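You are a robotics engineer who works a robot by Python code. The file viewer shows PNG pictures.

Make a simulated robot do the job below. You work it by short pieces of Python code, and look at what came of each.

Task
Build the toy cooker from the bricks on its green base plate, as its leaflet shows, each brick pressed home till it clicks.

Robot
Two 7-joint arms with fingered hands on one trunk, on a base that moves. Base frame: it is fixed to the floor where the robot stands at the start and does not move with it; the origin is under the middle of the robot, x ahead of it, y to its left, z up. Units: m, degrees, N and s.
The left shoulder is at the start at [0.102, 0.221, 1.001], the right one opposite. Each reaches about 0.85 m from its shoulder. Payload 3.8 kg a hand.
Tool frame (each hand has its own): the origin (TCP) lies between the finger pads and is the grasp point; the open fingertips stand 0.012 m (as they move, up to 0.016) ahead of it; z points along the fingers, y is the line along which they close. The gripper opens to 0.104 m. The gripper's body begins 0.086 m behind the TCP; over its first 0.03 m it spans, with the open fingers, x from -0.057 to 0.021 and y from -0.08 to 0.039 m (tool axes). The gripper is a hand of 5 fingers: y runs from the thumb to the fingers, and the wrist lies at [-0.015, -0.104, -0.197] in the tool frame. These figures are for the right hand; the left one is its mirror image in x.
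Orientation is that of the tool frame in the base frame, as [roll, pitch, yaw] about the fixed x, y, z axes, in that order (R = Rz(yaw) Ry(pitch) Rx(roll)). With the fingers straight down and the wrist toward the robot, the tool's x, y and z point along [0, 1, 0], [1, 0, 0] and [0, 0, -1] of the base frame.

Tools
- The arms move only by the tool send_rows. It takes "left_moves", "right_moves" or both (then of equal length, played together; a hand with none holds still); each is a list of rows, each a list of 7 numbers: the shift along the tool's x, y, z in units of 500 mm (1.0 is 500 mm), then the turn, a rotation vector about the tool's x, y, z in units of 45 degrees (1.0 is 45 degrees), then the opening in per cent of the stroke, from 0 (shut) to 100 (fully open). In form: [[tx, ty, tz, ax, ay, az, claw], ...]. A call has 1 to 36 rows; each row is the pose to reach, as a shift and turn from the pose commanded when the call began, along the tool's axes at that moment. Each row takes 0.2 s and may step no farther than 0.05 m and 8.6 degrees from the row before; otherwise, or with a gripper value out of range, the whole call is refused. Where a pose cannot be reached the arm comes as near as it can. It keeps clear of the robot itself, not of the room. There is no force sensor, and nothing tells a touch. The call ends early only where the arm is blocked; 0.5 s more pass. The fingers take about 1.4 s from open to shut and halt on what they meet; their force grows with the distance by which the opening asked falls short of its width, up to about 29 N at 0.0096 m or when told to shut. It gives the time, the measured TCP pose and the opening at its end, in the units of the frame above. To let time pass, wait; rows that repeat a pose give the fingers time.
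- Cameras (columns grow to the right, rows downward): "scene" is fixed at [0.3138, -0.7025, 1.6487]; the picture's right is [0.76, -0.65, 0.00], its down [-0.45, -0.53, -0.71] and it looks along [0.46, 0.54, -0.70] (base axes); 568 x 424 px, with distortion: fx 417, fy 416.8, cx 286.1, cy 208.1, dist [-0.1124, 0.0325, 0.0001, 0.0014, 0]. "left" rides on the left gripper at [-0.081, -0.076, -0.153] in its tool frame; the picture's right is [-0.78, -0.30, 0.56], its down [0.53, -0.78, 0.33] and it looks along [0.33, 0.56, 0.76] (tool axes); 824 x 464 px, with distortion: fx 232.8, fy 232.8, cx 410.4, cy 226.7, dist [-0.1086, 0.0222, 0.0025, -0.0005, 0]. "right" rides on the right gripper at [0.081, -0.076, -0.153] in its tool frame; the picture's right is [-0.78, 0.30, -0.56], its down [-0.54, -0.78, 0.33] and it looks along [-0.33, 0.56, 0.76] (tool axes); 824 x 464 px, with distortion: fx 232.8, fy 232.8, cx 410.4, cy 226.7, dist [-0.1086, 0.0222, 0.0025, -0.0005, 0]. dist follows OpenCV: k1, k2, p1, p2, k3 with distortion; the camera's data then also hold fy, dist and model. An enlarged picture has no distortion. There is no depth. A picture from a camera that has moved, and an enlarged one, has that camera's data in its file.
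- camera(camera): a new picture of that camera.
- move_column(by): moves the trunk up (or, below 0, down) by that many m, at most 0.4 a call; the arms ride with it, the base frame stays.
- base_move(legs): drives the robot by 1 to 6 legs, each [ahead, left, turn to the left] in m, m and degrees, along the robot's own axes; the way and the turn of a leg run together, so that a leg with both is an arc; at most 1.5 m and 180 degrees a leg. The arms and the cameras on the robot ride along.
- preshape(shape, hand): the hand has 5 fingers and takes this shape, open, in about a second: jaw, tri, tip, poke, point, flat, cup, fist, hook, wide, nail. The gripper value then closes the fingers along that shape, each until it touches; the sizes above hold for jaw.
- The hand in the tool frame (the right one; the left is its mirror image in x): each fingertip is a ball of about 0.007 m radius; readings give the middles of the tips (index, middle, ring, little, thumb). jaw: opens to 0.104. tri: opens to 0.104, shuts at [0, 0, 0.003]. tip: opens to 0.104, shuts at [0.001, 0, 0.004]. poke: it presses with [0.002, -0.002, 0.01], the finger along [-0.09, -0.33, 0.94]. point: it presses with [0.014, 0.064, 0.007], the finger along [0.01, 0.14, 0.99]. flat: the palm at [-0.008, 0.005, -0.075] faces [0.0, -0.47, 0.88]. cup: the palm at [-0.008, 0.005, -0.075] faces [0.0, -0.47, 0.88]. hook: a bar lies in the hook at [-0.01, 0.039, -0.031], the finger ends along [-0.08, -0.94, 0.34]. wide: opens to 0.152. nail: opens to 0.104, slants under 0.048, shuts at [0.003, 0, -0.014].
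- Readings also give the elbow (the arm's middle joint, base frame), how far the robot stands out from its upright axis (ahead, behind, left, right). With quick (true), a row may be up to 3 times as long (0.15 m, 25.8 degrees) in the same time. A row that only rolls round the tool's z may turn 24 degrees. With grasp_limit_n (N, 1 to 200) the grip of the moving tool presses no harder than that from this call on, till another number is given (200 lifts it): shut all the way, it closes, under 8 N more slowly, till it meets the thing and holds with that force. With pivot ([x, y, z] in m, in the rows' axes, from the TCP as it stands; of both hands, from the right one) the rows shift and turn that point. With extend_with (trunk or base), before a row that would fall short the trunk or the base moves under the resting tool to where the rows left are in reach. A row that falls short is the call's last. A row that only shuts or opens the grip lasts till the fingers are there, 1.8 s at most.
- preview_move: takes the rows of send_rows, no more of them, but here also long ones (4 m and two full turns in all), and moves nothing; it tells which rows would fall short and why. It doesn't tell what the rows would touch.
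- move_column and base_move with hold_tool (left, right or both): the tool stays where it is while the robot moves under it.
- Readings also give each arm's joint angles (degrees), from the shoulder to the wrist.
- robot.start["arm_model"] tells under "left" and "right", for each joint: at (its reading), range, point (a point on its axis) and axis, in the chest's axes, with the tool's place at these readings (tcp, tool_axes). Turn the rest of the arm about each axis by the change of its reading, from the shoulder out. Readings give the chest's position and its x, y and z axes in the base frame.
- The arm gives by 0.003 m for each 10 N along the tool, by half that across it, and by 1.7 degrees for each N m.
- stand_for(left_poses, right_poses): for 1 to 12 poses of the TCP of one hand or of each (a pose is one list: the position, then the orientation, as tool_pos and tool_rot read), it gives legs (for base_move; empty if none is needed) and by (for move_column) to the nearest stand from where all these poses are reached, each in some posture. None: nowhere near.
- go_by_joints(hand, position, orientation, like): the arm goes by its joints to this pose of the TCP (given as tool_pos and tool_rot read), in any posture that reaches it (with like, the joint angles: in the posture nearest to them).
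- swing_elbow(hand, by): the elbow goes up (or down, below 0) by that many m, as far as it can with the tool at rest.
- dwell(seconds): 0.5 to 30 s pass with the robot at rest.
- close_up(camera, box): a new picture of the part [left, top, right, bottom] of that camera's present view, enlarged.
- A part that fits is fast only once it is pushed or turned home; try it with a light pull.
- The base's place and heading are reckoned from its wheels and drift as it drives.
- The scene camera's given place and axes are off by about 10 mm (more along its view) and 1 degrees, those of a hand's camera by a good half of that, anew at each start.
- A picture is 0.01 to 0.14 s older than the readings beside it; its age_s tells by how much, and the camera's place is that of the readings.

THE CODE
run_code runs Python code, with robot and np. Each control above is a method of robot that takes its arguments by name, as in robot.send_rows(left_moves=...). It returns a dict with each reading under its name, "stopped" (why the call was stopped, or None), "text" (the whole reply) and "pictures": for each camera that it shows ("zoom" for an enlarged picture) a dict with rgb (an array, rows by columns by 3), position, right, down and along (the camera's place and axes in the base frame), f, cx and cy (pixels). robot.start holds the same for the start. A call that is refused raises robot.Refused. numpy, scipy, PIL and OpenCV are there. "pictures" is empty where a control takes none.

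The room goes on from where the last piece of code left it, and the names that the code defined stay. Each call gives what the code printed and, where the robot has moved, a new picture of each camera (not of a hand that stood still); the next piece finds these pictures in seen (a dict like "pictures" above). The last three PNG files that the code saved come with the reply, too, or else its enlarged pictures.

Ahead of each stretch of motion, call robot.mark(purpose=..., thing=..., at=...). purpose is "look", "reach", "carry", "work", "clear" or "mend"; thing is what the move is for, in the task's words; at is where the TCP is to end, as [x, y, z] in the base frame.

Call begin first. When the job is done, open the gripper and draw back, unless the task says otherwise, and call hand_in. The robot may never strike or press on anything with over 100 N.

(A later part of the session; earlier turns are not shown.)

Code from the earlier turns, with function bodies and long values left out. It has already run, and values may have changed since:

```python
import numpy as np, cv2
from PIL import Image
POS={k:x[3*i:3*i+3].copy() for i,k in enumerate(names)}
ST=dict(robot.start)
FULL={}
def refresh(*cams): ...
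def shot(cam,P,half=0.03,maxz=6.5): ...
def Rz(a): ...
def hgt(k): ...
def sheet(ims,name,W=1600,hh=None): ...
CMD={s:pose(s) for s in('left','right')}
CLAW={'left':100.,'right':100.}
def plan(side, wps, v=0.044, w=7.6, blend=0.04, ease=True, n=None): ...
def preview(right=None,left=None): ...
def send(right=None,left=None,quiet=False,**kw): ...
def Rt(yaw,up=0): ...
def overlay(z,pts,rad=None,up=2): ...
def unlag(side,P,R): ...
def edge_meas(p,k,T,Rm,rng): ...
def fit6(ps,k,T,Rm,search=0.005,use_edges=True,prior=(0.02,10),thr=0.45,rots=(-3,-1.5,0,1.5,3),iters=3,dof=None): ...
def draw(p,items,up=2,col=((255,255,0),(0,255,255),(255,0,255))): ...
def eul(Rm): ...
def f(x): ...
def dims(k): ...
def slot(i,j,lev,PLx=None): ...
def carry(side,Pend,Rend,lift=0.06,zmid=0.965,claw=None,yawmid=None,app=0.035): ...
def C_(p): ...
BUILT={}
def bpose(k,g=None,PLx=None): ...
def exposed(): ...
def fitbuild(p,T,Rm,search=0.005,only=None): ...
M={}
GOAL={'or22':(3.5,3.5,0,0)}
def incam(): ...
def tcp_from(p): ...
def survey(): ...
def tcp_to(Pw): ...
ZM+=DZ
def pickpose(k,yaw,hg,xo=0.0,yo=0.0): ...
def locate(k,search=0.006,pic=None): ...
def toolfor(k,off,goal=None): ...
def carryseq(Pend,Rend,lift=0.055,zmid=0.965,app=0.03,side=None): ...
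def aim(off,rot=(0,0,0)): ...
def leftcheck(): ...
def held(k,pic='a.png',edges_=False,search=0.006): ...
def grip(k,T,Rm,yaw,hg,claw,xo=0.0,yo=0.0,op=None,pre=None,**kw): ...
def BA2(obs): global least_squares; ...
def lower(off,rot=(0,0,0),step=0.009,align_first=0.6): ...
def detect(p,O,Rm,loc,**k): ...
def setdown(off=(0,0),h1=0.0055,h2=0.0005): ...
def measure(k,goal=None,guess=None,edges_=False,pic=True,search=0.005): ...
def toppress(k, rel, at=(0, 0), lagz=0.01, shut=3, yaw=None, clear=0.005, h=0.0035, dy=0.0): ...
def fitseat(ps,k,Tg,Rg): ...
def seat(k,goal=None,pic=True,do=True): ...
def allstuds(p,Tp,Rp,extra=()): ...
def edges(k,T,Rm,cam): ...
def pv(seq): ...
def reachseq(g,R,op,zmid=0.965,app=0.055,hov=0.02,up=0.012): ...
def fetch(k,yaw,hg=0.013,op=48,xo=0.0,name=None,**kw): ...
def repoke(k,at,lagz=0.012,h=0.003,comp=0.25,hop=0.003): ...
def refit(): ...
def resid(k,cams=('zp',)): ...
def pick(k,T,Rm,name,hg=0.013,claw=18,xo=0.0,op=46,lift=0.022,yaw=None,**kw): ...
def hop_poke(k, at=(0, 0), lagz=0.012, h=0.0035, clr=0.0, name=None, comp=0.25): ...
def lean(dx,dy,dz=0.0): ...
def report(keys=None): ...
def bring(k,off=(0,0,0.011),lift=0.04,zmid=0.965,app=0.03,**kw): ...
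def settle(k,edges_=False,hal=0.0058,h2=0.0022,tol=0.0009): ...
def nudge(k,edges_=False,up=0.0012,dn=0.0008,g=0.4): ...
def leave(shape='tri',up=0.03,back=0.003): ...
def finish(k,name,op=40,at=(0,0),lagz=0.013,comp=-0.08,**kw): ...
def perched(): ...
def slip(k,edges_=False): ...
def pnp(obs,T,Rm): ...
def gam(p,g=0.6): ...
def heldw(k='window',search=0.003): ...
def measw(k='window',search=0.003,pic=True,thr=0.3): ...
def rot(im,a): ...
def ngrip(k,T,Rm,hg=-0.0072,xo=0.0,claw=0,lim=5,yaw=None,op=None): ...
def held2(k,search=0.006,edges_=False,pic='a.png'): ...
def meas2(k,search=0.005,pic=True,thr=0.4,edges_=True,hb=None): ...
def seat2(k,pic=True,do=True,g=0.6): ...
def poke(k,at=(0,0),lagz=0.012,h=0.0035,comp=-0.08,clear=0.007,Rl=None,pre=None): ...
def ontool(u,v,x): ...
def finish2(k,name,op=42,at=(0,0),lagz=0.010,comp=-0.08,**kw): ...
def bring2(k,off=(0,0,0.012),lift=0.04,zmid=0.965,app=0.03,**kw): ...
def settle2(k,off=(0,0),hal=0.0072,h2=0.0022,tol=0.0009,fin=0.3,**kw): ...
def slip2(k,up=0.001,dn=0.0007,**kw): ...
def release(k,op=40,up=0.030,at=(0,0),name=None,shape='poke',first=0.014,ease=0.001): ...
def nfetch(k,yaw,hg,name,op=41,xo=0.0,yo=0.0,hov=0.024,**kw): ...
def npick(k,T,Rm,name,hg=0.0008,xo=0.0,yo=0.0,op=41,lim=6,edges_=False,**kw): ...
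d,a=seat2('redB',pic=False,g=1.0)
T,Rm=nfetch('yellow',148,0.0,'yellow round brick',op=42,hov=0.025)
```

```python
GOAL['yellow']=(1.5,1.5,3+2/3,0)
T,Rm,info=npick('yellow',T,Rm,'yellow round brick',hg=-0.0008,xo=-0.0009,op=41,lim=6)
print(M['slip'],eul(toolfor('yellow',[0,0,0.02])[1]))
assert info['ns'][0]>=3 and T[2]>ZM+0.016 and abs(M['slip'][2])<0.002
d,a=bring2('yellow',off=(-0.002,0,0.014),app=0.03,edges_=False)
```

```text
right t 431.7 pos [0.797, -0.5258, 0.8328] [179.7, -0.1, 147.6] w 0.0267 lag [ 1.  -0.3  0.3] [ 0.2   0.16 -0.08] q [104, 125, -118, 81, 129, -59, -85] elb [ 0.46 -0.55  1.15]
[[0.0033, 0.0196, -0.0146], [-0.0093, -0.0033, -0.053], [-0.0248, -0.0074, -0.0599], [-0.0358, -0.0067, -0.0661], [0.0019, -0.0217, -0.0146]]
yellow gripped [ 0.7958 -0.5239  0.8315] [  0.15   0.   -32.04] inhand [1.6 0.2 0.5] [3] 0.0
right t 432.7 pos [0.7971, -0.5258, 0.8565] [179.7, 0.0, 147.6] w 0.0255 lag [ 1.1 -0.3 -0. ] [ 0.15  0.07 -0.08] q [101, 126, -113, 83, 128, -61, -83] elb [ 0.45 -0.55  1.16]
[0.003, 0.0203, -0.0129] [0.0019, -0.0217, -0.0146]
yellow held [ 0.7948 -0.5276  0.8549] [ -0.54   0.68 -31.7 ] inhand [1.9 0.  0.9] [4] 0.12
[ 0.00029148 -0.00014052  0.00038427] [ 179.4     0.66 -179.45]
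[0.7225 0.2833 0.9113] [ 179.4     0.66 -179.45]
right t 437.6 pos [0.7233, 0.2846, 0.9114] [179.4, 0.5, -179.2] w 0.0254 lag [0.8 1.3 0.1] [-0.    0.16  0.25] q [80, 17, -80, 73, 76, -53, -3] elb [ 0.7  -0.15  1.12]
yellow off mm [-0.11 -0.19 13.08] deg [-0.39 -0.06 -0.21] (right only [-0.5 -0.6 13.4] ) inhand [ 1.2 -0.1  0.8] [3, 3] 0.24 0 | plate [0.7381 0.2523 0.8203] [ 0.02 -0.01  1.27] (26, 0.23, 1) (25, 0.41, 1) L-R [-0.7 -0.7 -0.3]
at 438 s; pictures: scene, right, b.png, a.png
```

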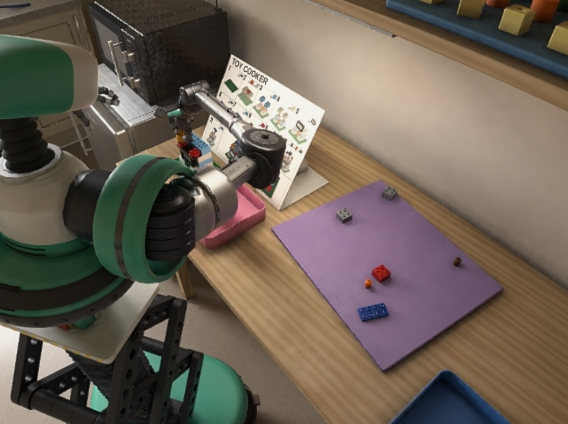

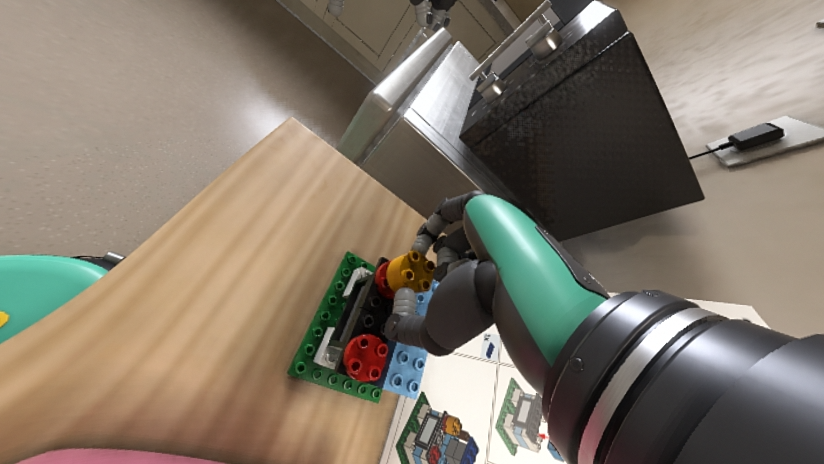

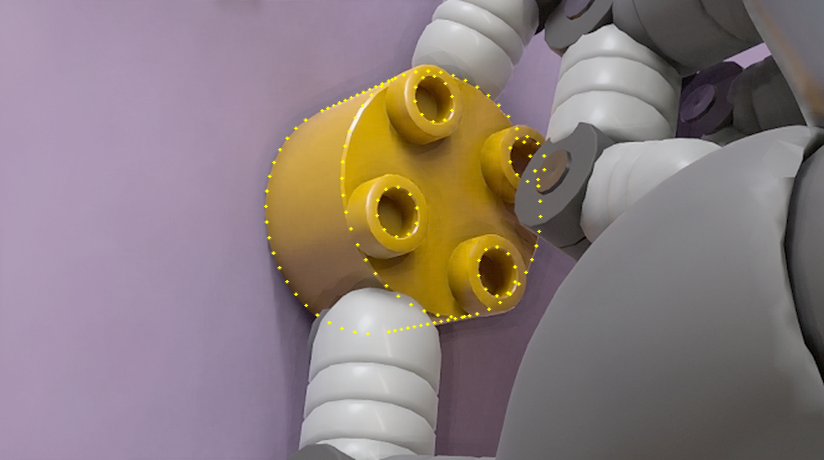

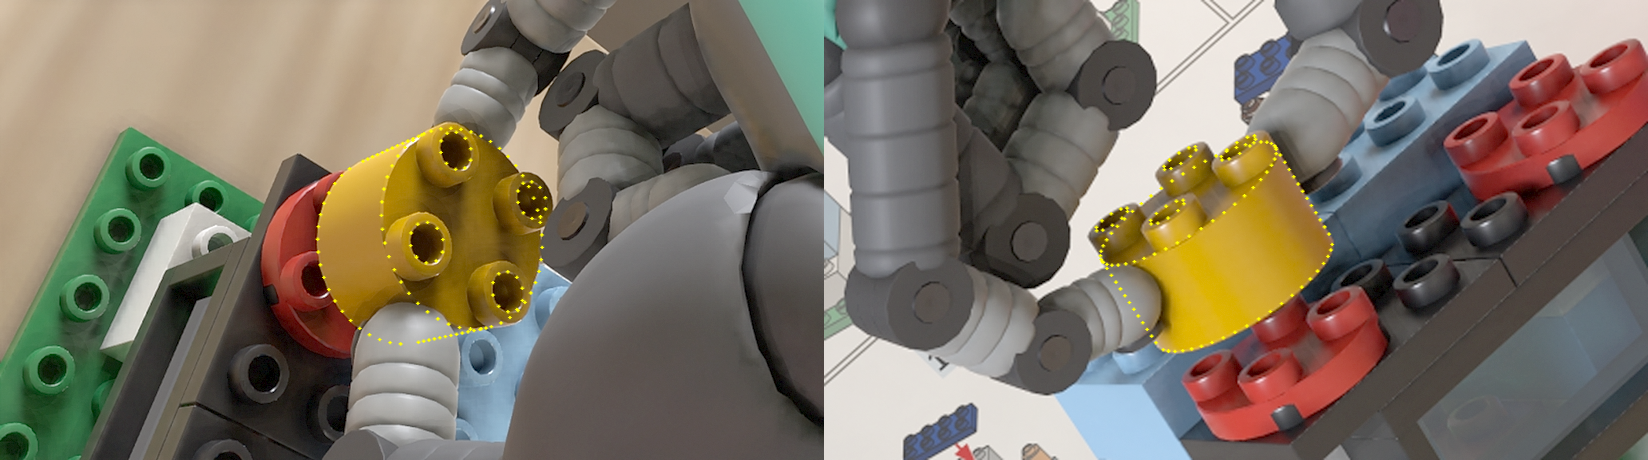

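```python
d,a=settle2('yellow',off=(-0.0005,0),hal=0.0072,edges_=False)
if not perched() and np.linalg.norm(d[:2])<0.002: d,a=slip2('yellow',edges_=False)
if perched(): d,a=finish2('yellow','yellow round brick',up=0.04,op=40,lagz=0.0105,ease=0.001)
```

```text
yellow off mm [-0.43 -0.71  6.85] deg [ 0.26  0.18 -1.34] (right only [-0.8 -1.   6.9] ) inhand [ 1.8 -0.3  0.7] [3, 3] 0.39 0 | plate [0.7382 0.2509 0.8202] [0.06 0.01 1.21] (26, 0.27, 1) (20, 0.32, 0) L-R [-0.4  0.4 -0.2]
right t 439.0 pos [0.7228, 0.2836, 0.9017] [179.2, 0.6, -178.7] w 0.0255 lag [ 0.5 -0.6  0.9] [-0.02  0.08  0.12] q [79, 17, -81, 72, 76, -52, -4] elb [ 0.7  -0.15  1.11]
yellow off mm [ 0.07 -0.15  3.32] deg [ 0.61 -0.65 -0.31] (right only [-0.3 -0.5  3.6] ) inhand [ 1.6 -0.1  0.6] [3, 3] 0.32 0 | plate [0.7379 0.2518 0.8196] [ 0.06 -0.09  1.16] (25, 0.29, 0) (20, 0.47, 1) L-R [-1.2 -0.3  0.7]
right t 441.3 pos [0.7244, 0.2839, 0.9401] [-180.0, -0.1, -178.7] w 0.0416 lag [ 1.5  1.6 -2.1] [-0.    0.1   0.12] q [84, 17, -80, 73, 79, -56, -4] elb [ 0.7  -0.15  1.13]
yellow SEAT off mm [-0.01 -0.01  2.87] deg [ 0.2  -0.02 -0.06] [2, 3] 44 tcp-slot [ 3.  -1.6 43.5] plate [0.7384 0.2506 0.8199] [-0.04  0.01  1.3 ] (29, 0.21, 0) (29, 0.27, 0) L-R [-1.5  0.3 -0.1]
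right t 444.2 pos [0.7246, 0.2852, 0.9247] [179.2, -0.1, -178.8] w 0.0 lag [2.5 2.5 6.8] [0.8  0.12 0.02] q [82, 17, -80, 72, 78, -54, -4] elb [ 0.7  -0.15  1.12]
[0.0027, -0.0016, 0.0026]
yellow SEAT off mm [ 0.1  -0.35 -0.66] deg [-0.16  0.58  0.18] [2, 1] 46 tcp-slot [ 2.5  1.1 29.1] plate [0.7386 0.2525 0.8199] [-0.02 -0.15  1.12] (30, 0.24, 1) (30, 0.34, 0) L-R [-0.6 -3.3 -0.4]
at 444 s; pictures: scene, right, a.png
```

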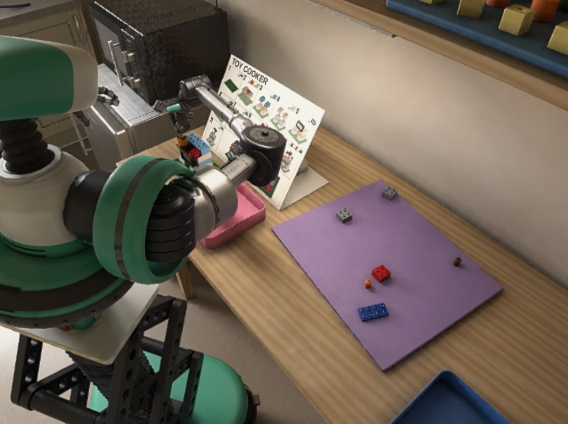

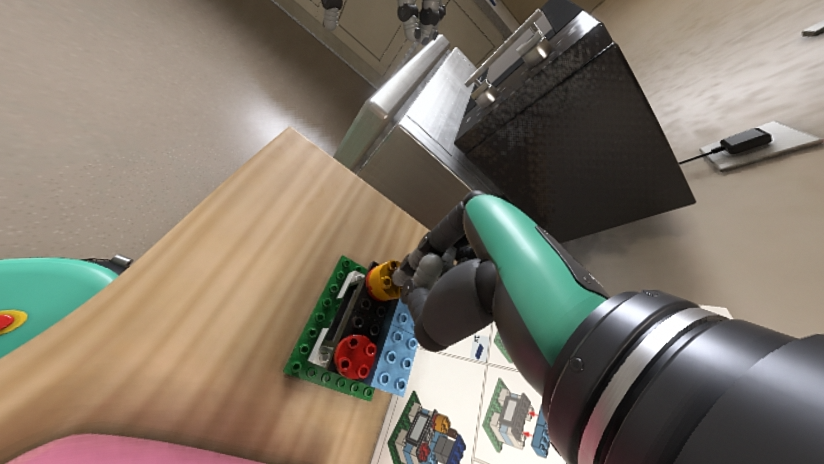

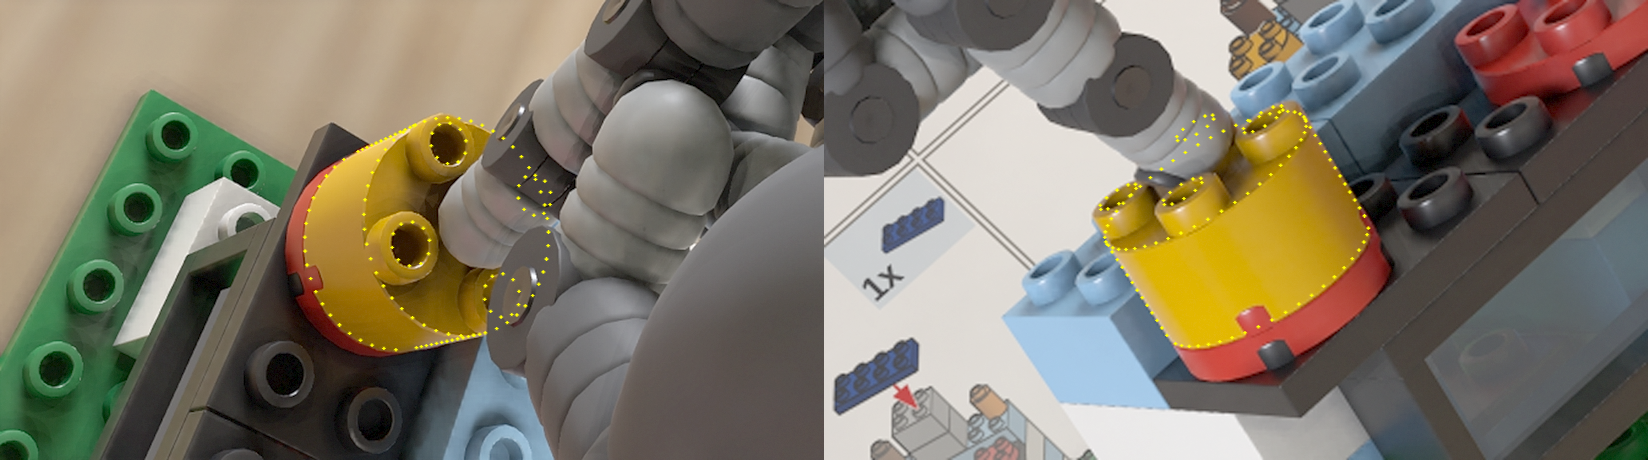

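```python
leave(shape='nail',back=0.002)
d,a=seat2('yellow',pic=False,g=1.0)
BUILT['yellow']=GOAL['yellow'];report(['yellow','redB'])
sheet([draw(M['zb'],[('yellow',M['Tg'],M['Rg'])],1),draw(M['zl2'],[('yellow',M['Tg'],M['Rg'])],1)],'b.png',W=1700)
assert abs(d[2])<0.0007 and max(abs(a[:2]))<1.5
def reachseq(g,R,op,zmid=0.965,app=0.055,hov=0.02,up=0.012):
    P0,R0_=CMD['right'];y0=eul(R0_)[2]%360;y1=eul(R)[2];y1=y1+360 if y1<-90 else y1
    z1=max(P0[2]+0.004,0.925);z2=max(zmid,z1)
    wps=[([0.765,0.03,z2],Rt(np.clip(y0+(y1-y0)*.35,85,145)),op),([0.80,-0.15,zmid],Rt(np.clip(y0+(y1-y0)*.6,75,130)),op),(g+[0,0,app],R,op),(g+[0,0,hov+0.005],R,op)]
    wps=[(np.r_[P0[0],P0[1]-0.012,z1+0.004],R0_,CLAW['right']*.6+op*.4)]+wps
    return plan('right',wps)+[(g+[0,0,hov],R,op)]
print(CMD['right'][0])
T,Rm=nfetch('greyN',81,0.0,'grey 2x2 brick',op=42,hov=0.025)
```

```text
yellow SEAT off mm [ 0.16 -0.34 -0.33] deg [-0.41  0.1  -0.3 ] [4, 4] 57 tcp-slot [ 0.9 -4.5 60.8] plate [0.739  0.2519 0.8203] [ 0.04 -0.03  1.34] (28, 0.24, 0) (29, 0.3, 0) L-R [-1.5 -0.3 -1.2]
plate [0.739  0.2518 0.8204] [ 0.01 -0.1   1.33] (32, 0.29, 0) (29, 0.31, 1) L-R [-1.2 -0.3 -1.4]
zp redB [[0.1, 0.1], [0.0, -0.0], [0.1, -0.0], [0.1, 0.0]]
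zp yellow [[-0.1, 0.0], [-0.0, -0.0], [-0.1, -0.0], [-0.1, 0.0]]
zl redB [[0.0, 0.0], [0.0, -0.1], [0.1, -0.2], [0.3, -0.3]]
zl yellow [[-0.2, 0.2], [-0.1, -0.1], [-0.2, 0.0], [-0.1, 0.1]]
[0.72215637 0.27987927 0.95842413]
right t 450.5 pos [0.9217, -0.2107, 0.8552] [-179.7, 0.0, 80.9] w 0.0431 lag [ 0.9  1.3 -1.7] [ 0.05  0.3  -0.1 ] q [70, 84, -85, 109, 41, -63, 85] elb [ 0.64 -0.47  1.16]
plate by left cam [0.7376 0.2515 0.8191] [-0.01 -0.12  1.42] (29, 0.22, 0)
greyN at [ 0.9211 -0.212   0.8307] [ 5.000e-02  1.000e-01 -9.877e+01] vs [ 9.208000e-01 -2.120000e-01  2.611213e+02] [4] 0.04 tcp-cmd [ 1.7  0.7 -2.5]
at 451 s; pictures: scene, right, b.png, a.png
```

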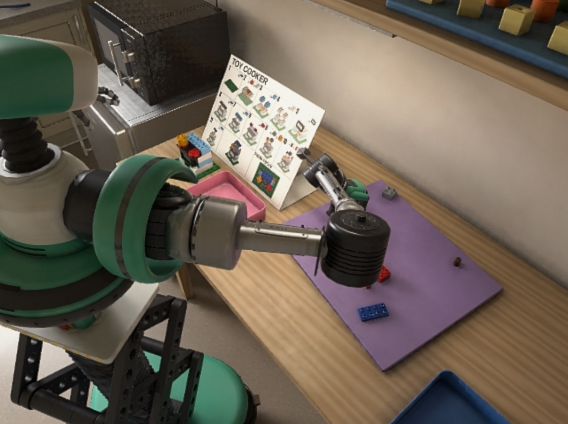

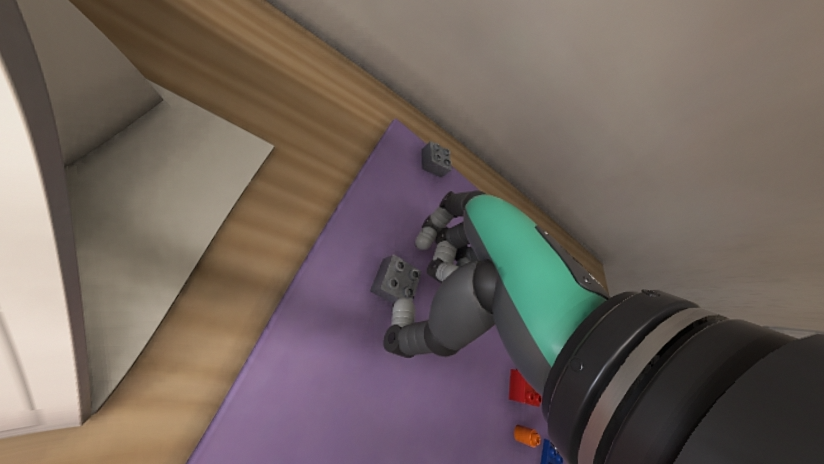

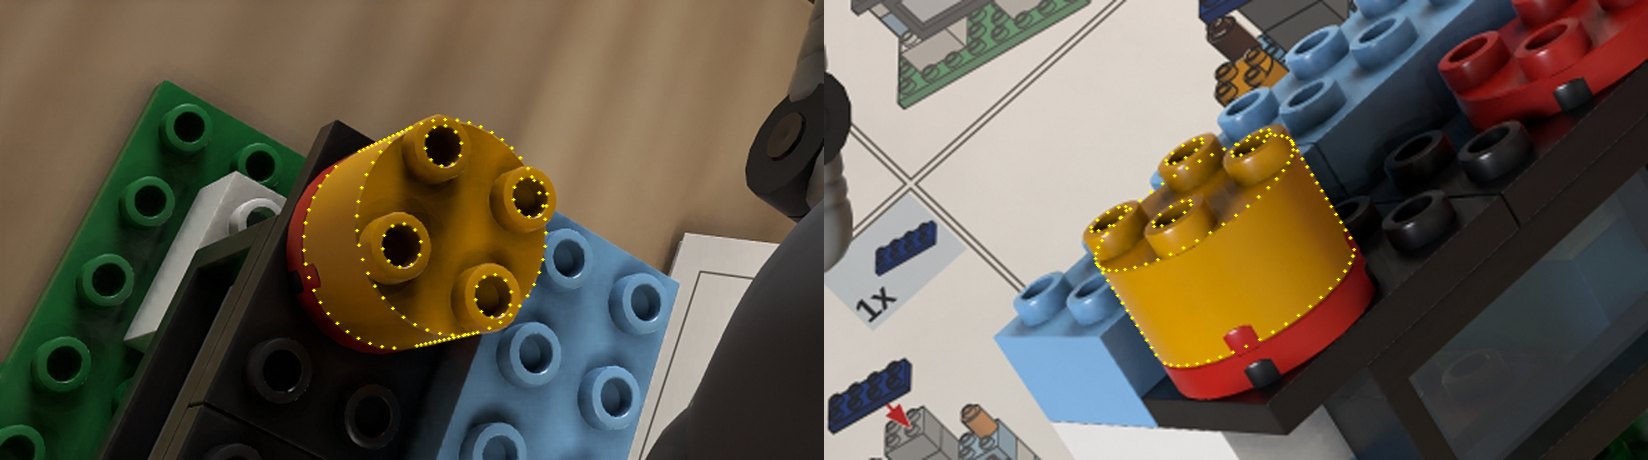

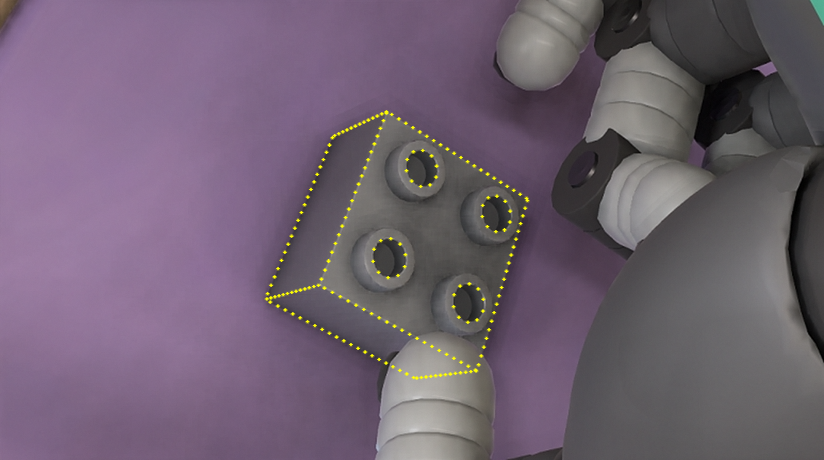

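```python
GOAL['greyN']=(3.5,3.5,4,-90)
T,Rm,info=npick('greyN',T,Rm,'grey 2x2 brick',hg=-0.0003,xo=-0.002,op=41,lim=6)
print(M['slip'],eul(toolfor('greyN',[0,0,0.02])[1]))
assert info['ns'][0]>=3 and T[2]>ZM+0.016 and abs(M['slip'][2])<0.002
d,a=bring2('greyN',off=(0,-0.001,0.013),app=0.03,edges_=False)
```

```text
right t 452.9 pos [0.9206, -0.2147, 0.8321] [179.7, -0.2, 81.2] w 0.0271 lag [ 1.6  1.  -0.9] [ 0.14 -0.09  0.  ] q [67, 83, -86, 108, 38, -60, 88] elb [ 0.64 -0.46  1.16]
[[0.0035, 0.0201, -0.0144], [-0.0089, -0.0045, -0.0526], [-0.0246, -0.0072, -0.0603], [-0.0361, -0.0062, -0.067], [0.0016, -0.0231, -0.015]]
greyN gripped [ 0.9199 -0.2116  0.8325] [-3.000e-02  1.100e-01 -9.923e+01] inhand [ 3.3 -0.2  0.6] [3] 0.0
right t 453.9 pos [0.9203, -0.2145, 0.8559] [179.8, -0.2, 81.2] w 0.0259 lag [ 1.3  1.2 -1.1] [0.16 0.01 0.  ] q [69, 85, -84, 110, 41, -62, 86] elb [ 0.64 -0.47  1.17]
[0.0028, 0.0195, -0.0131] [0.0019, -0.0223, -0.0153]
greyN held [ 0.9193 -0.2112  0.8539] [ 1.100e-01  6.000e-02 -9.844e+01] inhand [ 3.2 -0.1  1. ] [4] 0.09
[-1.37683468e-04  9.84699476e-05  3.76494864e-04] [-1.7992e+02 -1.7000e-01  9.0940e+01]
[0.7552 0.248  0.9168] [-1.7992e+02 -1.7000e-01  9.0940e+01]
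right t 457.6 pos [0.7552, 0.2488, 0.9141] [-179.8, -0.1, 90.8] w 0.0259 lag [ 0.   0.8 -2.7] [-0.07  0.12 -0.14] q [83, 6, -85, 72, 40, -94, 97] elb [ 0.67 -0.1   1.12]
greyN off mm [ 1.29  0.41 10.66] deg [-0.09  0.49  0.07] (right only [ 1.3  0.4 10.7] ) inhand [ 3.4 -0.2  1. ] [4] 0.06 0 | plate [0.7383 0.2526 0.8204] [ 0.23 -0.12  1.37] (23, 0.15, 0) (24, 0.21, 0) L-R [-0.9 -1.  -1.1]
at 458 s; pictures: scene, right, b.png, a.png
```

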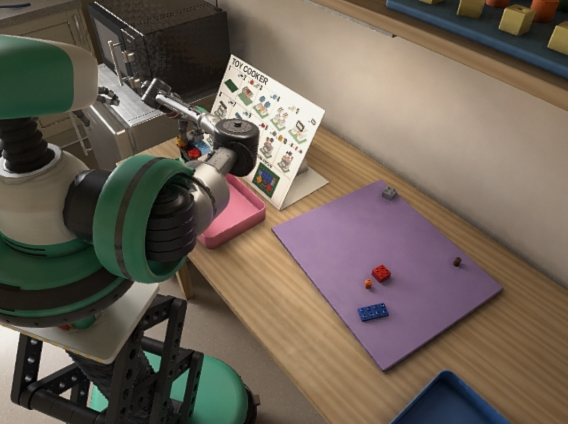

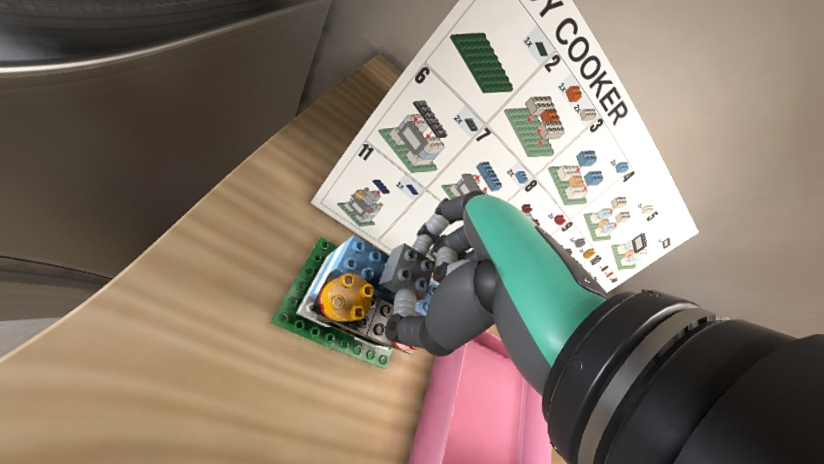

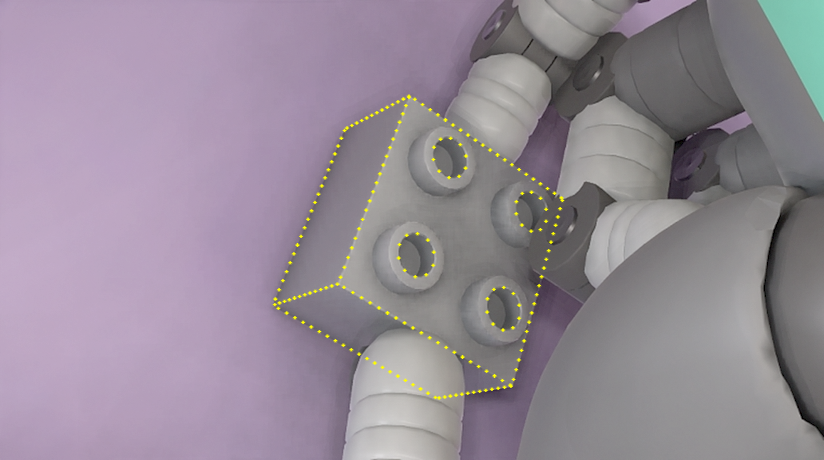

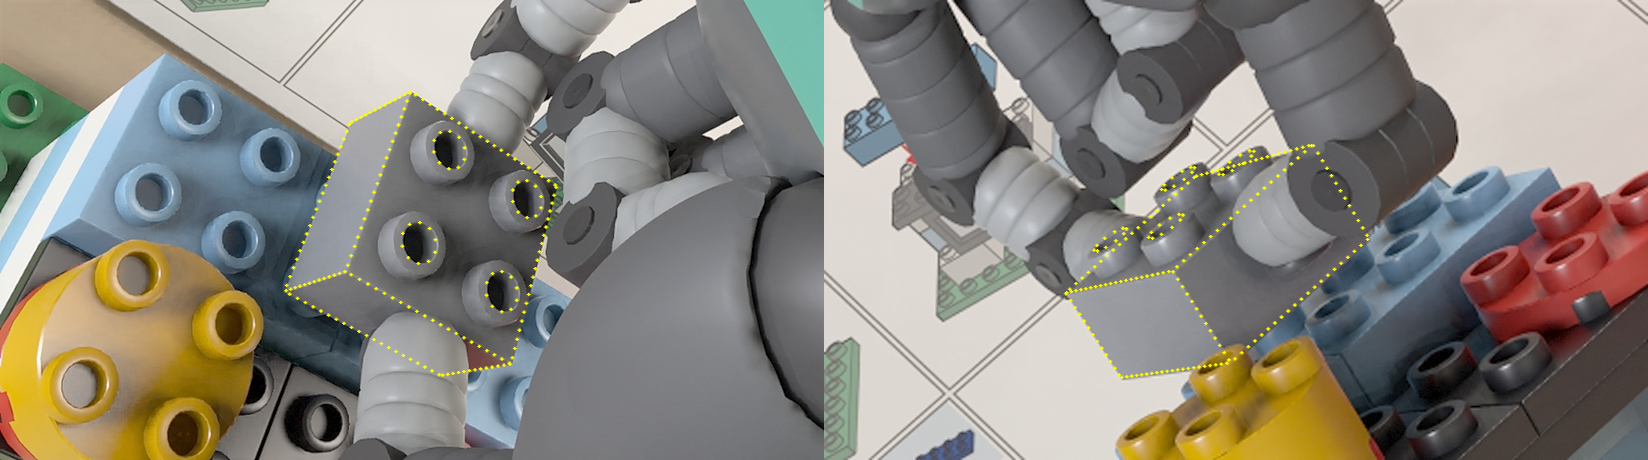

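```python
d,a=settle2('greyN',hal=0.0062,edges_=False)
if not perched() and np.linalg.norm(d[:2])<0.002: d,a=slip2('greyN',edges_=False)
if perched(): d,a=finish2('greyN','grey 2x2 brick',up=0.04,op=40,lagz=0.0098,ease=0.001)
```

```text
greyN off mm [0.02 0.74 6.56] deg [-0.01 -0.32  0.1 ] (right only [0.  0.8 6.6] ) inhand [ 3.5 -0.2  1. ] [4] 0.04 0 | plate [0.7384 0.2516 0.8196] [ 0.19 -0.1   1.43] (22, 0.15, 0) (22, 0.31, 0) L-R [-1.1  0.1 -0.1]
right t 458.9 pos [0.7547, 0.2484, 0.908] [179.5, -0.4, 90.9] w 0.0259 lag [0.8 1.6 0. ] [ 0.16 -0.29  0.05] q [82, 6, -86, 72, 39, -94, 98] elb [ 0.67 -0.1   1.12]
greyN off mm [-0.17  0.08  3.6 ] deg [ 0.85 -0.04 -0.08] (right only [-0.1  0.1  3.6] ) inhand [ 3.7 -0.3  0.5] [3] 0.0 0 | plate [0.7388 0.2523 0.8201] [ 0.23 -0.08  1.37] (21, 0.14, 0) (23, 0.25, 0) L-R [-1.3 -0.5 -0.6]
right t 461.0 pos [0.7508, 0.2489, 0.947] [179.8, 0.1, 91.0] w 0.0405 lag [-0.9  0.7 -2.2] [-0.1  -0.2   0.15] q [86, 6, -84, 73, 42, -97, 96] elb [ 0.68 -0.1   1.14]
greyN SEAT off mm [ 0.06 -0.12  3.11] deg [ 1.09 -0.08  0.07] [2, 2] 129 tcp-slot [-3.8 -3.4 44.1] plate [0.7399 0.2505 0.8184] [ 0.1  -0.04  1.42] (23, 0.15, 0) (25, 0.26, 0) L-R [-2.1  0.9  0.7]
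right t 463.9 pos [0.7562, 0.2491, 0.932] [179.4, -0.6, 90.8] w 0.0 lag [ 2.  -0.4  6.9] [ 0.61 -0.59 -0.05] q [85, 6, -85, 72, 41, -95, 97] elb [ 0.67 -0.09  1.13]
[0.0036, -0.0032, 0.002]
greyN SEAT off mm [ 0.03 -0.19  0.33] deg [-2.42  0.04  0.04] [2, 1] 127 tcp-slot [ 1.9 -1.8 29.4] plate [0.738  0.2523 0.8192] [ 0.15 -0.01  1.4 ] (24, 0.14, 0) (29, 0.31, 0) L-R [-0.9 -1.9  2.1]
at 464 s; pictures: scene, right, a.png
```

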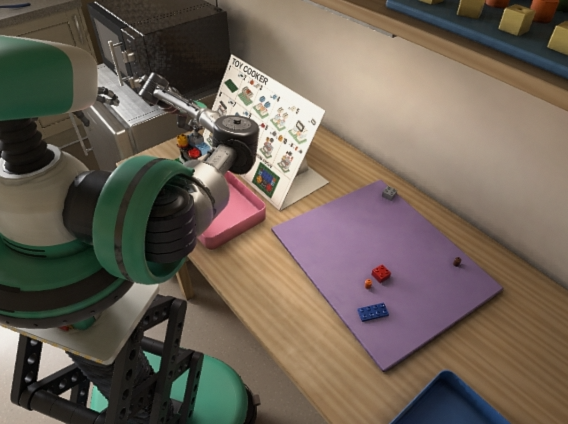

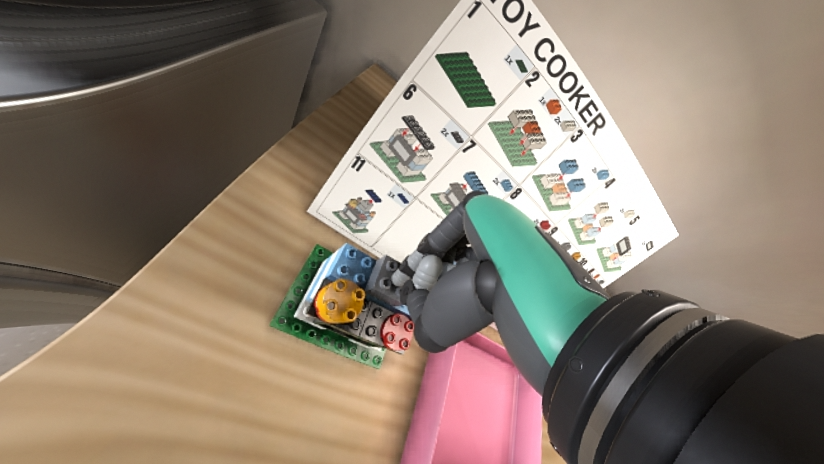

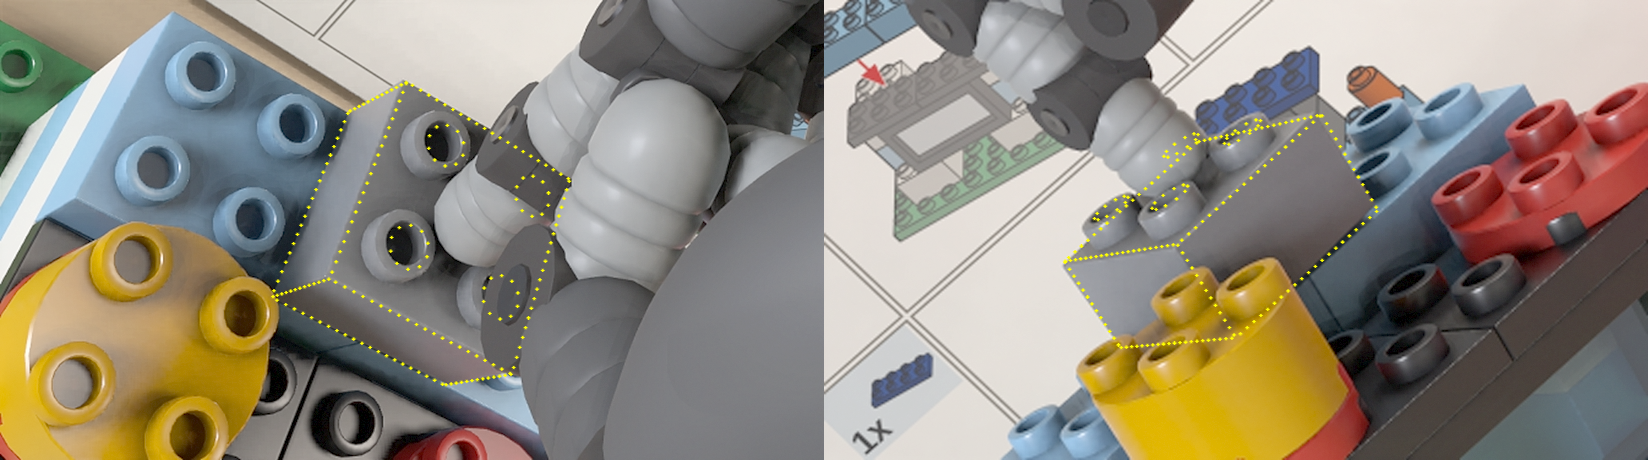

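```python
lean(0,-0.002,-0.002)
d,a=seat2('greyN');report(['blueA','blueD'])
```

```text
right t 464.9 pos [0.754, 0.2496, 0.9332] [179.3, -0.7, 90.8] w 0.0 lag [-0.3  2.1 10.2] [ 0.71 -0.69 -0.05] q [84, 6, -85, 72, 41, -95, 97] elb [ 0.68 -0.1   1.13]
[0.0021, -0.0019, 0.0025]
greyN SEAT off mm [ 0.01 -0.17 -0.47] deg [0.08 0.12 0.08] [2, 1] 116 tcp-slot [ 0.5 -2.8 29.3] plate [0.7379 0.253  0.8201] [0.19 0.02 1.43] (23, 0.09, 0) (26, 0.35, 0) L-R [ 1.1 -1.5  0.2]
plate [0.7379 0.253  0.8201] [0.18 0.02 1.43] (23, 0.09, 0) (26, 0.39, 0) L-R [ 1.  -1.5  0.2]
zp blueA [[0.0, -0.0], [-0.0, -0.0], [-0.0, 0.0], [0.0, 0.0]]
zl blueD [[-0.4, -0.4], [-0.3, -0.2], [-0.1, -0.4]]
at 465 s; pictures: scene, a.png
```

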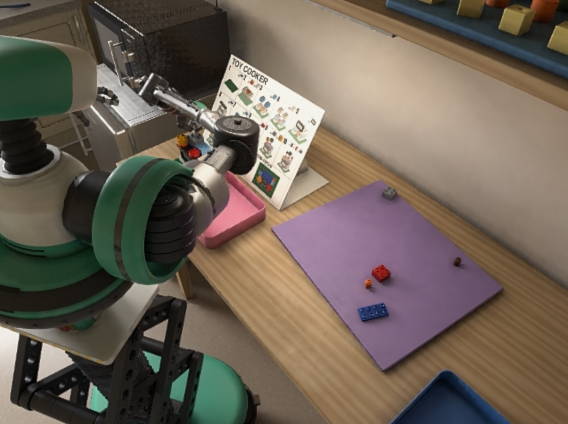

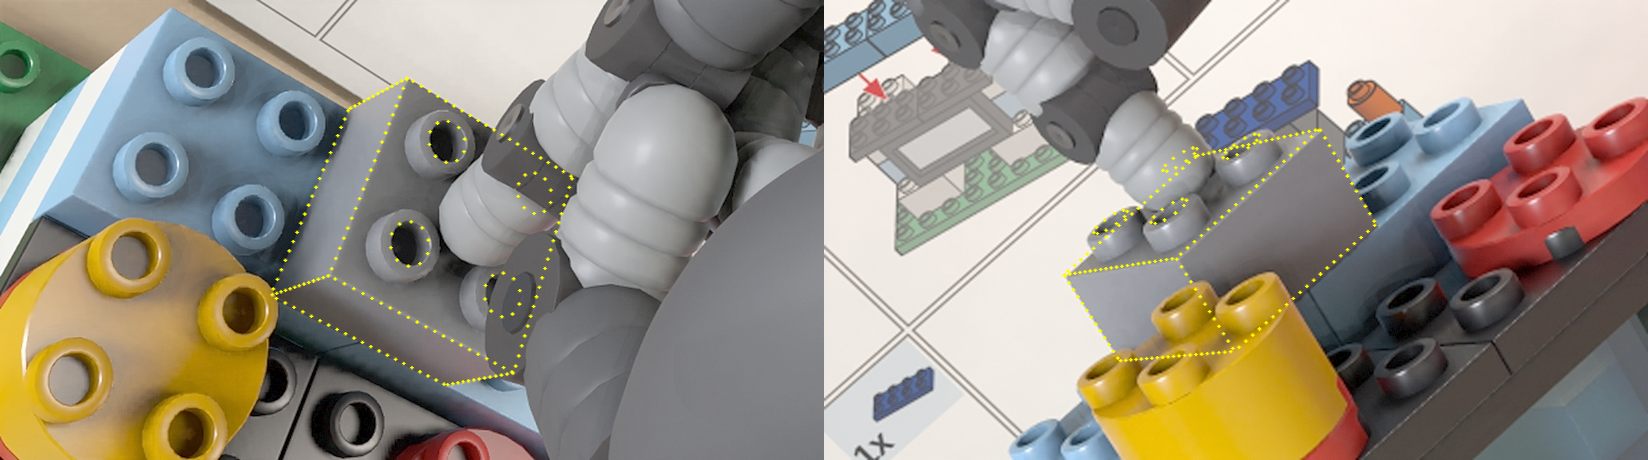

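```python
Pu,Ru=M['unload'];M['unload']=(Pu+[0,-0.001,0],Ru)
leave(shape='nail',back=0.002)
d,a=seat2('greyN',pic=False,g=0.8)
BUILT['greyN']=GOAL['greyN'];report(['greyN','blueA','blueD'])
sheet([draw(M['zb'],[('greyN',M['Tg'],M['Rg'])],1),draw(M['zl2'],[('greyN',M['Tg'],M['Rg'])],1)],'b.png',W=1700)
assert abs(d[2])<0.0007 and max(abs(a[:2]))<1.2
print(preview(right=[(slot(1,4,4)+[0,0,0.03],Rt(66),100),(slot(1,4,4)+[0,0,0.0],Rt(66),100)]))
print(POS['brown'],POS['or11'],dims('brown'))
T,Rm=nfetch('brown',66,0.002,'brown round 1x1 brick',op=27,hov=0.024)
```

```text
greyN SEAT off mm [ 0.12 -0.14 -0.34] deg [-0.04 -0.2   0.17] [4, 4] 136 tcp-slot [-3.2 -2.9 60.5] plate [0.7386 0.2528 0.8194] [ 0.3  -0.1   1.44] (28, 0.17, 0) (29, 0.26, 0) L-R [-0.  -2.6  1.2]
plate [0.7386 0.2528 0.8193] [ 0.28 -0.07  1.44] (29, 0.16, 0) (30, 0.34, 0) L-R [ 0.1 -2.6  1.4]
zp blueD [[0.0, -0.0], [-0.0, -0.0]]
zp blueA [[0.0, 0.0], [-0.0, 0.0], [-0.1, 0.1], [0.0, 0.0]]
zp greyN [[-0.1, 0.0], [-0.1, 0.0], [0.0, 0.1], [-0.1, 0.0]]
zl blueD [[-0.1, -0.1], [-0.1, 0.1], [0.1, -0.2]]
zl greyN [[0.0, -0.0], [-0.0, -0.0], [-0.2, -0.2], [-0.1, -0.1]]
right hand would fall short: row 2 (row 2: joint 2 at its end (1 is at the shoulder); short by 0.02 m and 0.0 degrees; the last pose is in reach with the trunk moved by -0.05 m; with extend_with the robot looks for a place from which the rows are in reach)
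right fingertips at the last pose, as now bent (base frame): [[0.815, 0.27, 0.898], [0.755, 0.287, 0.948], [0.745, 0.274, 0.956], [0.74, 0.264, 0.963], [0.708, 0.317, 0.9]]
[ 1.02460776e+00 -5.03128891e-01 -1.92838186e-14] [ 8.06862418e-01 -4.04159114e-01  4.94886107e-15] (0.015300000000000001, 0.015300000000000001, 0.0192)
right t 485.4 pos [1.0263, -0.5027, 0.8554] [-179.8, 0.1, 65.9] w 0.0284 lag [ 1.7  0.4 -2.5] [-0.01  0.22 -0.1 ] q [67, 90, -86, 65, 71, -39, 50] elb [ 0.62 -0.48  1.17]
plate by left cam [0.7389 0.2501 0.8206] [-0.1   0.02  1.35] (31, 0.26, 0)
brown at [ 1.0232 -0.5029  0.8319] [-0. -0. -0.] vs [ 1.0246 -0.5031 -0.    ] [1] 0.0 tcp-cmd [ 1.8  0.6 -2.2]
at 485 s; pictures: scene, right, b.png, a.png
```

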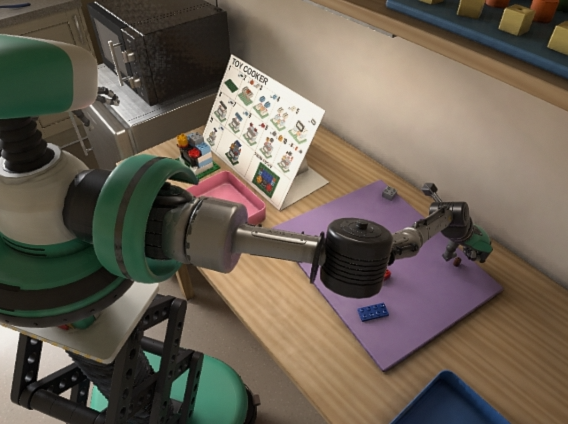

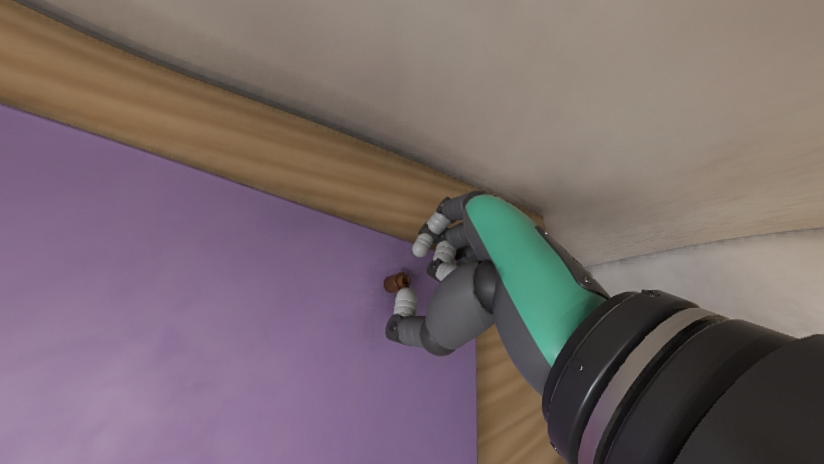

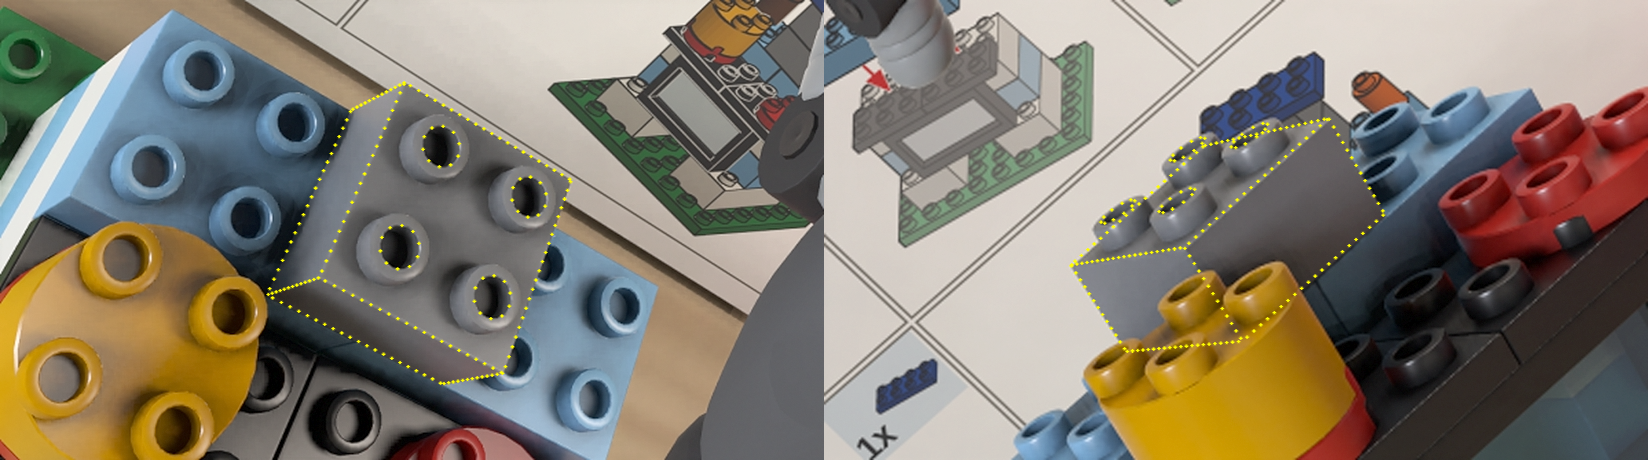

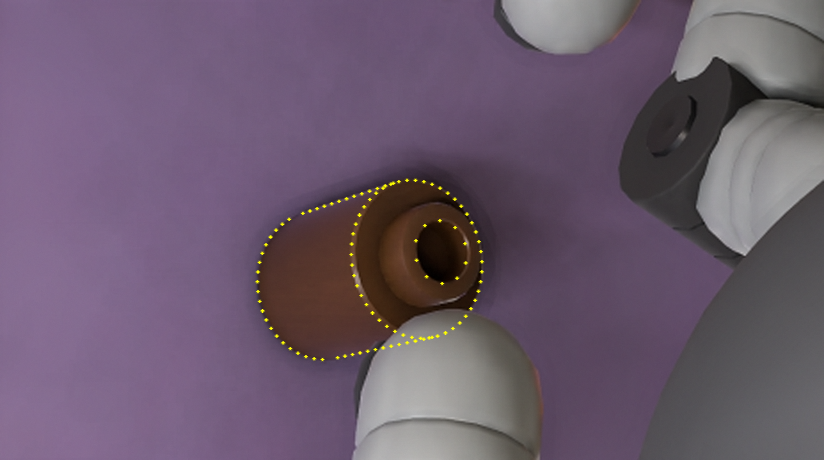

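```python
for yw in(70,74,78,82,86):
    Pt=slot(1,4,4)
    seq=[([0.80,-0.15,0.965],Rt(80),27),([0.775,0.02,0.965],Rt(85),27),(Pt+[0,0,0.04],Rt(yw),27),(Pt+[0,0,0.015],Rt(yw),27),(Pt+[0,0,-0.006],Rt(yw),27)]
    print(yw,preview(right=seq)[:160])
refresh('right');zb=shot('right',T+[0,0,0.012],0.016)
for g_ in(1,0.6):
    T2_,Rm2,info=fit6([gam(zb,g_)],'brown',T,Rm,use_edges=True,search=0.001,dof=np.r_[.01,.01,.002,np.radians([.3,.3,.3])]);print(T2_,info)
print(ST['right_fingertips'])
```

```text
70 every row is in reach
right fingertips at the last pose, as now bent (base frame): [[0.783, 0.288, 0.909], [0.755, 0.286, 0.942], [0.747, 0.272, 0.95], [0.743, 
74 every row is in reach
right fingertips at the last pose, as now bent (base frame): [[0.783, 0.289, 0.909], [0.756, 0.286, 0.942], [0.749, 0.271, 0.95], [0.745, 
78 every row is in reach
right fingertips at the last pose, as now bent (base frame): [[0.783, 0.291, 0.909], [0.757, 0.285, 0.942], [0.75, 0.27, 0.95], [0.747, 0.
82 every row is in reach
right fingertips at the last pose, as now bent (base frame): [[0.783, 0.292, 0.909], [0.757, 0.285, 0.942], [0.752, 0.269, 0.95], [0.749, 
86 every row is in reach
right fingertips at the last pose, as now bent (base frame): [[0.783, 0.294, 0.909], [0.758, 0.285, 0.942], [0.754, 0.269, 0.95], [0.752, 
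[ 1.02297569 -0.50199629  0.83264473] {'ns': [1], 'rs': 0.05, 'ne': 13, 'sd': [0.23, 0.61, 0.85, 0.37, 0.22, 0.3]}
[ 1.02288566 -0.50174113  0.83303732] {'ns': [1], 'rs': 0.05, 'ne': 15, 'sd': [0.21, 0.56, 0.74, 0.38, 0.23, 0.3]}
[[0.0017, 0.0207, -0.0147], [-0.009, -0.004, -0.0473], [-0.0249, -0.0071, -0.0551], [-0.0361, -0.0079, -0.0625], [0.0015, -0.0214, -0.015]]
at 485 s; pictures: scene, 1605_zoom.png
```

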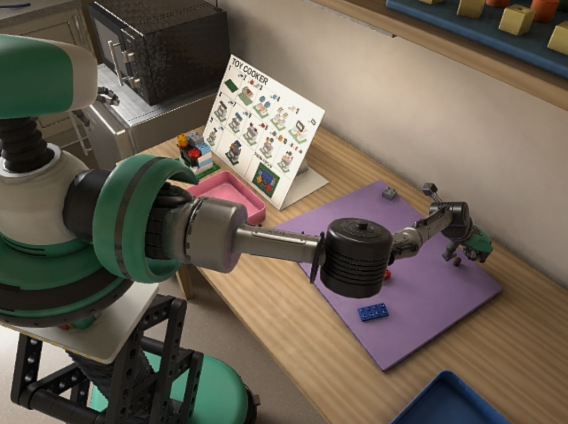

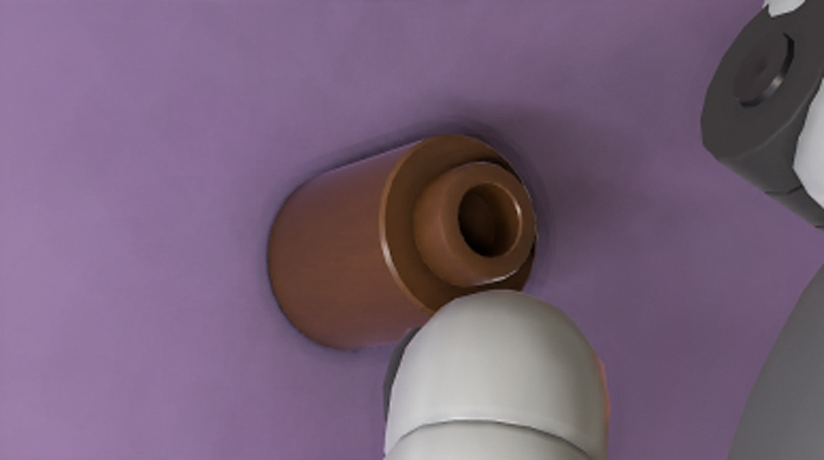

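```python
T=np.array([1.0230,-0.5023,0.8325]);Rm=Rz(66);POS['brown'][2]=66
GOAL['brown']=(1,4,4,71)
def held1(k,pic='a.png',search=0.004):
    refresh('right');P,R=tcp_from(FULL['right']);T,Rm=P+R@M['inh'][0],R@M['inh'][1]
    zb=gam(shot('right',T+Rm[:,2]*hgt(k)*.7,0.022),0.7)
    for it in range(2): T,Rm,info=fit6([zb],k,T,Rm,use_edges=True,search=search if it==0 else 0.001,rots=(0,),dof=np.r_[.003,.003,.003,np.radians([4,4,.1])])
    M['tcp']=(P,R);M['inh']=(R.T@(T-P),R.T@Rm);print(k,'held',np.round(T,4),eul(Rm),'inhand',np.round(M['inh'][0]*1e3,1),info)
    Image.fromarray(draw(zb,[(k,T,Rm)],1)).save(pic);return T,Rm,info
def pick1(k,T,name,hg=0.002,op=26,lim=5):
    P0,R0_=CMD['right'];P,R=M['tcp'];Pg=tcp_to(T+[0,0,hg]+R[:,0]*[1,1,0]*(-0.002)+R[:,1]*[1,1,0]*0.0004)
    r=send(right=[(np.r_[Pg[:2],0.45*P0[2]+0.55*Pg[2]],R0_,op),(Pg+[0,0,0.003],R0_,op),(Pg,R0_,op),(Pg,R0_,0)],grasp_limit_n=lim);print(r['right_fingertips'][0],r['right_fingertips'][4])
    refresh('right');P,R=tcp_from(FULL['right']);M['inh']=(np.array([0.002,-0.0005,P[2]-T[2]]),R.T@Rz(eul(R)[2]))
    held1(k,pic='b.png')
    robot.mark(purpose='carry',thing=name,at=(bpose(k,GOAL[k])[0]).tolist())
    r=send(right=[(Pg+[0,0,0.008],R0_,0),(Pg+[0,0,0.016],R0_,0),(Pg+[0,0,0.024],R0_,0)]);print(r['right_fingertips'][0],r['right_fingertips'][4])
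    return held1(k)
T,Rm,info=pick1('brown',T,'brown round 1x1 brick')
```

```text
right t 487.7 pos [1.0228, -0.5049, 0.8356] [-179.8, 0.1, 65.9] w 0.0114 lag [ 2.1  0.  -1.1] [-0.01  0.22 -0.1 ] q [65, 88, -88, 64, 71, -36, 52] elb [ 0.62 -0.48  1.17]
[0.0041, 0.0115, -0.0138] [0.0024, -0.0144, -0.015]
brown held [ 1.0245 -0.5033  0.8298] [ 1.81 -2.09 65.82] inhand [ 0.9 -0.3  4.3] {'ns': [1], 'rs': 1.74, 'ne': 33, 'sd': [0.12, 0.28, 0.42, 0.27, 0.26, 0.1]}
right t 488.7 pos [1.021, -0.5052, 0.8604] [-179.9, 0.1, 65.9] w 0.0107 lag [ 0.3 -0.3 -0.3] [-0.05  0.13 -0.1 ] q [66, 91, -86, 67, 71, -39, 50] elb [ 0.61 -0.49  1.18]
[0.0038, 0.0119, -0.0132] [0.0028, -0.0145, -0.0152]
brown held [ 1.0226 -0.5047  0.8536] [ 3.22 -2.3  65.75] inhand [ 0.4 -0.2  4.9] {'ns': [1], 'rs': 1.32, 'ne': 29, 'sd': [0.09, 0.23, 0.37, 0.17, 0.17, 0.1]}
at 489 s; pictures: scene, right, b.png, a.png
```

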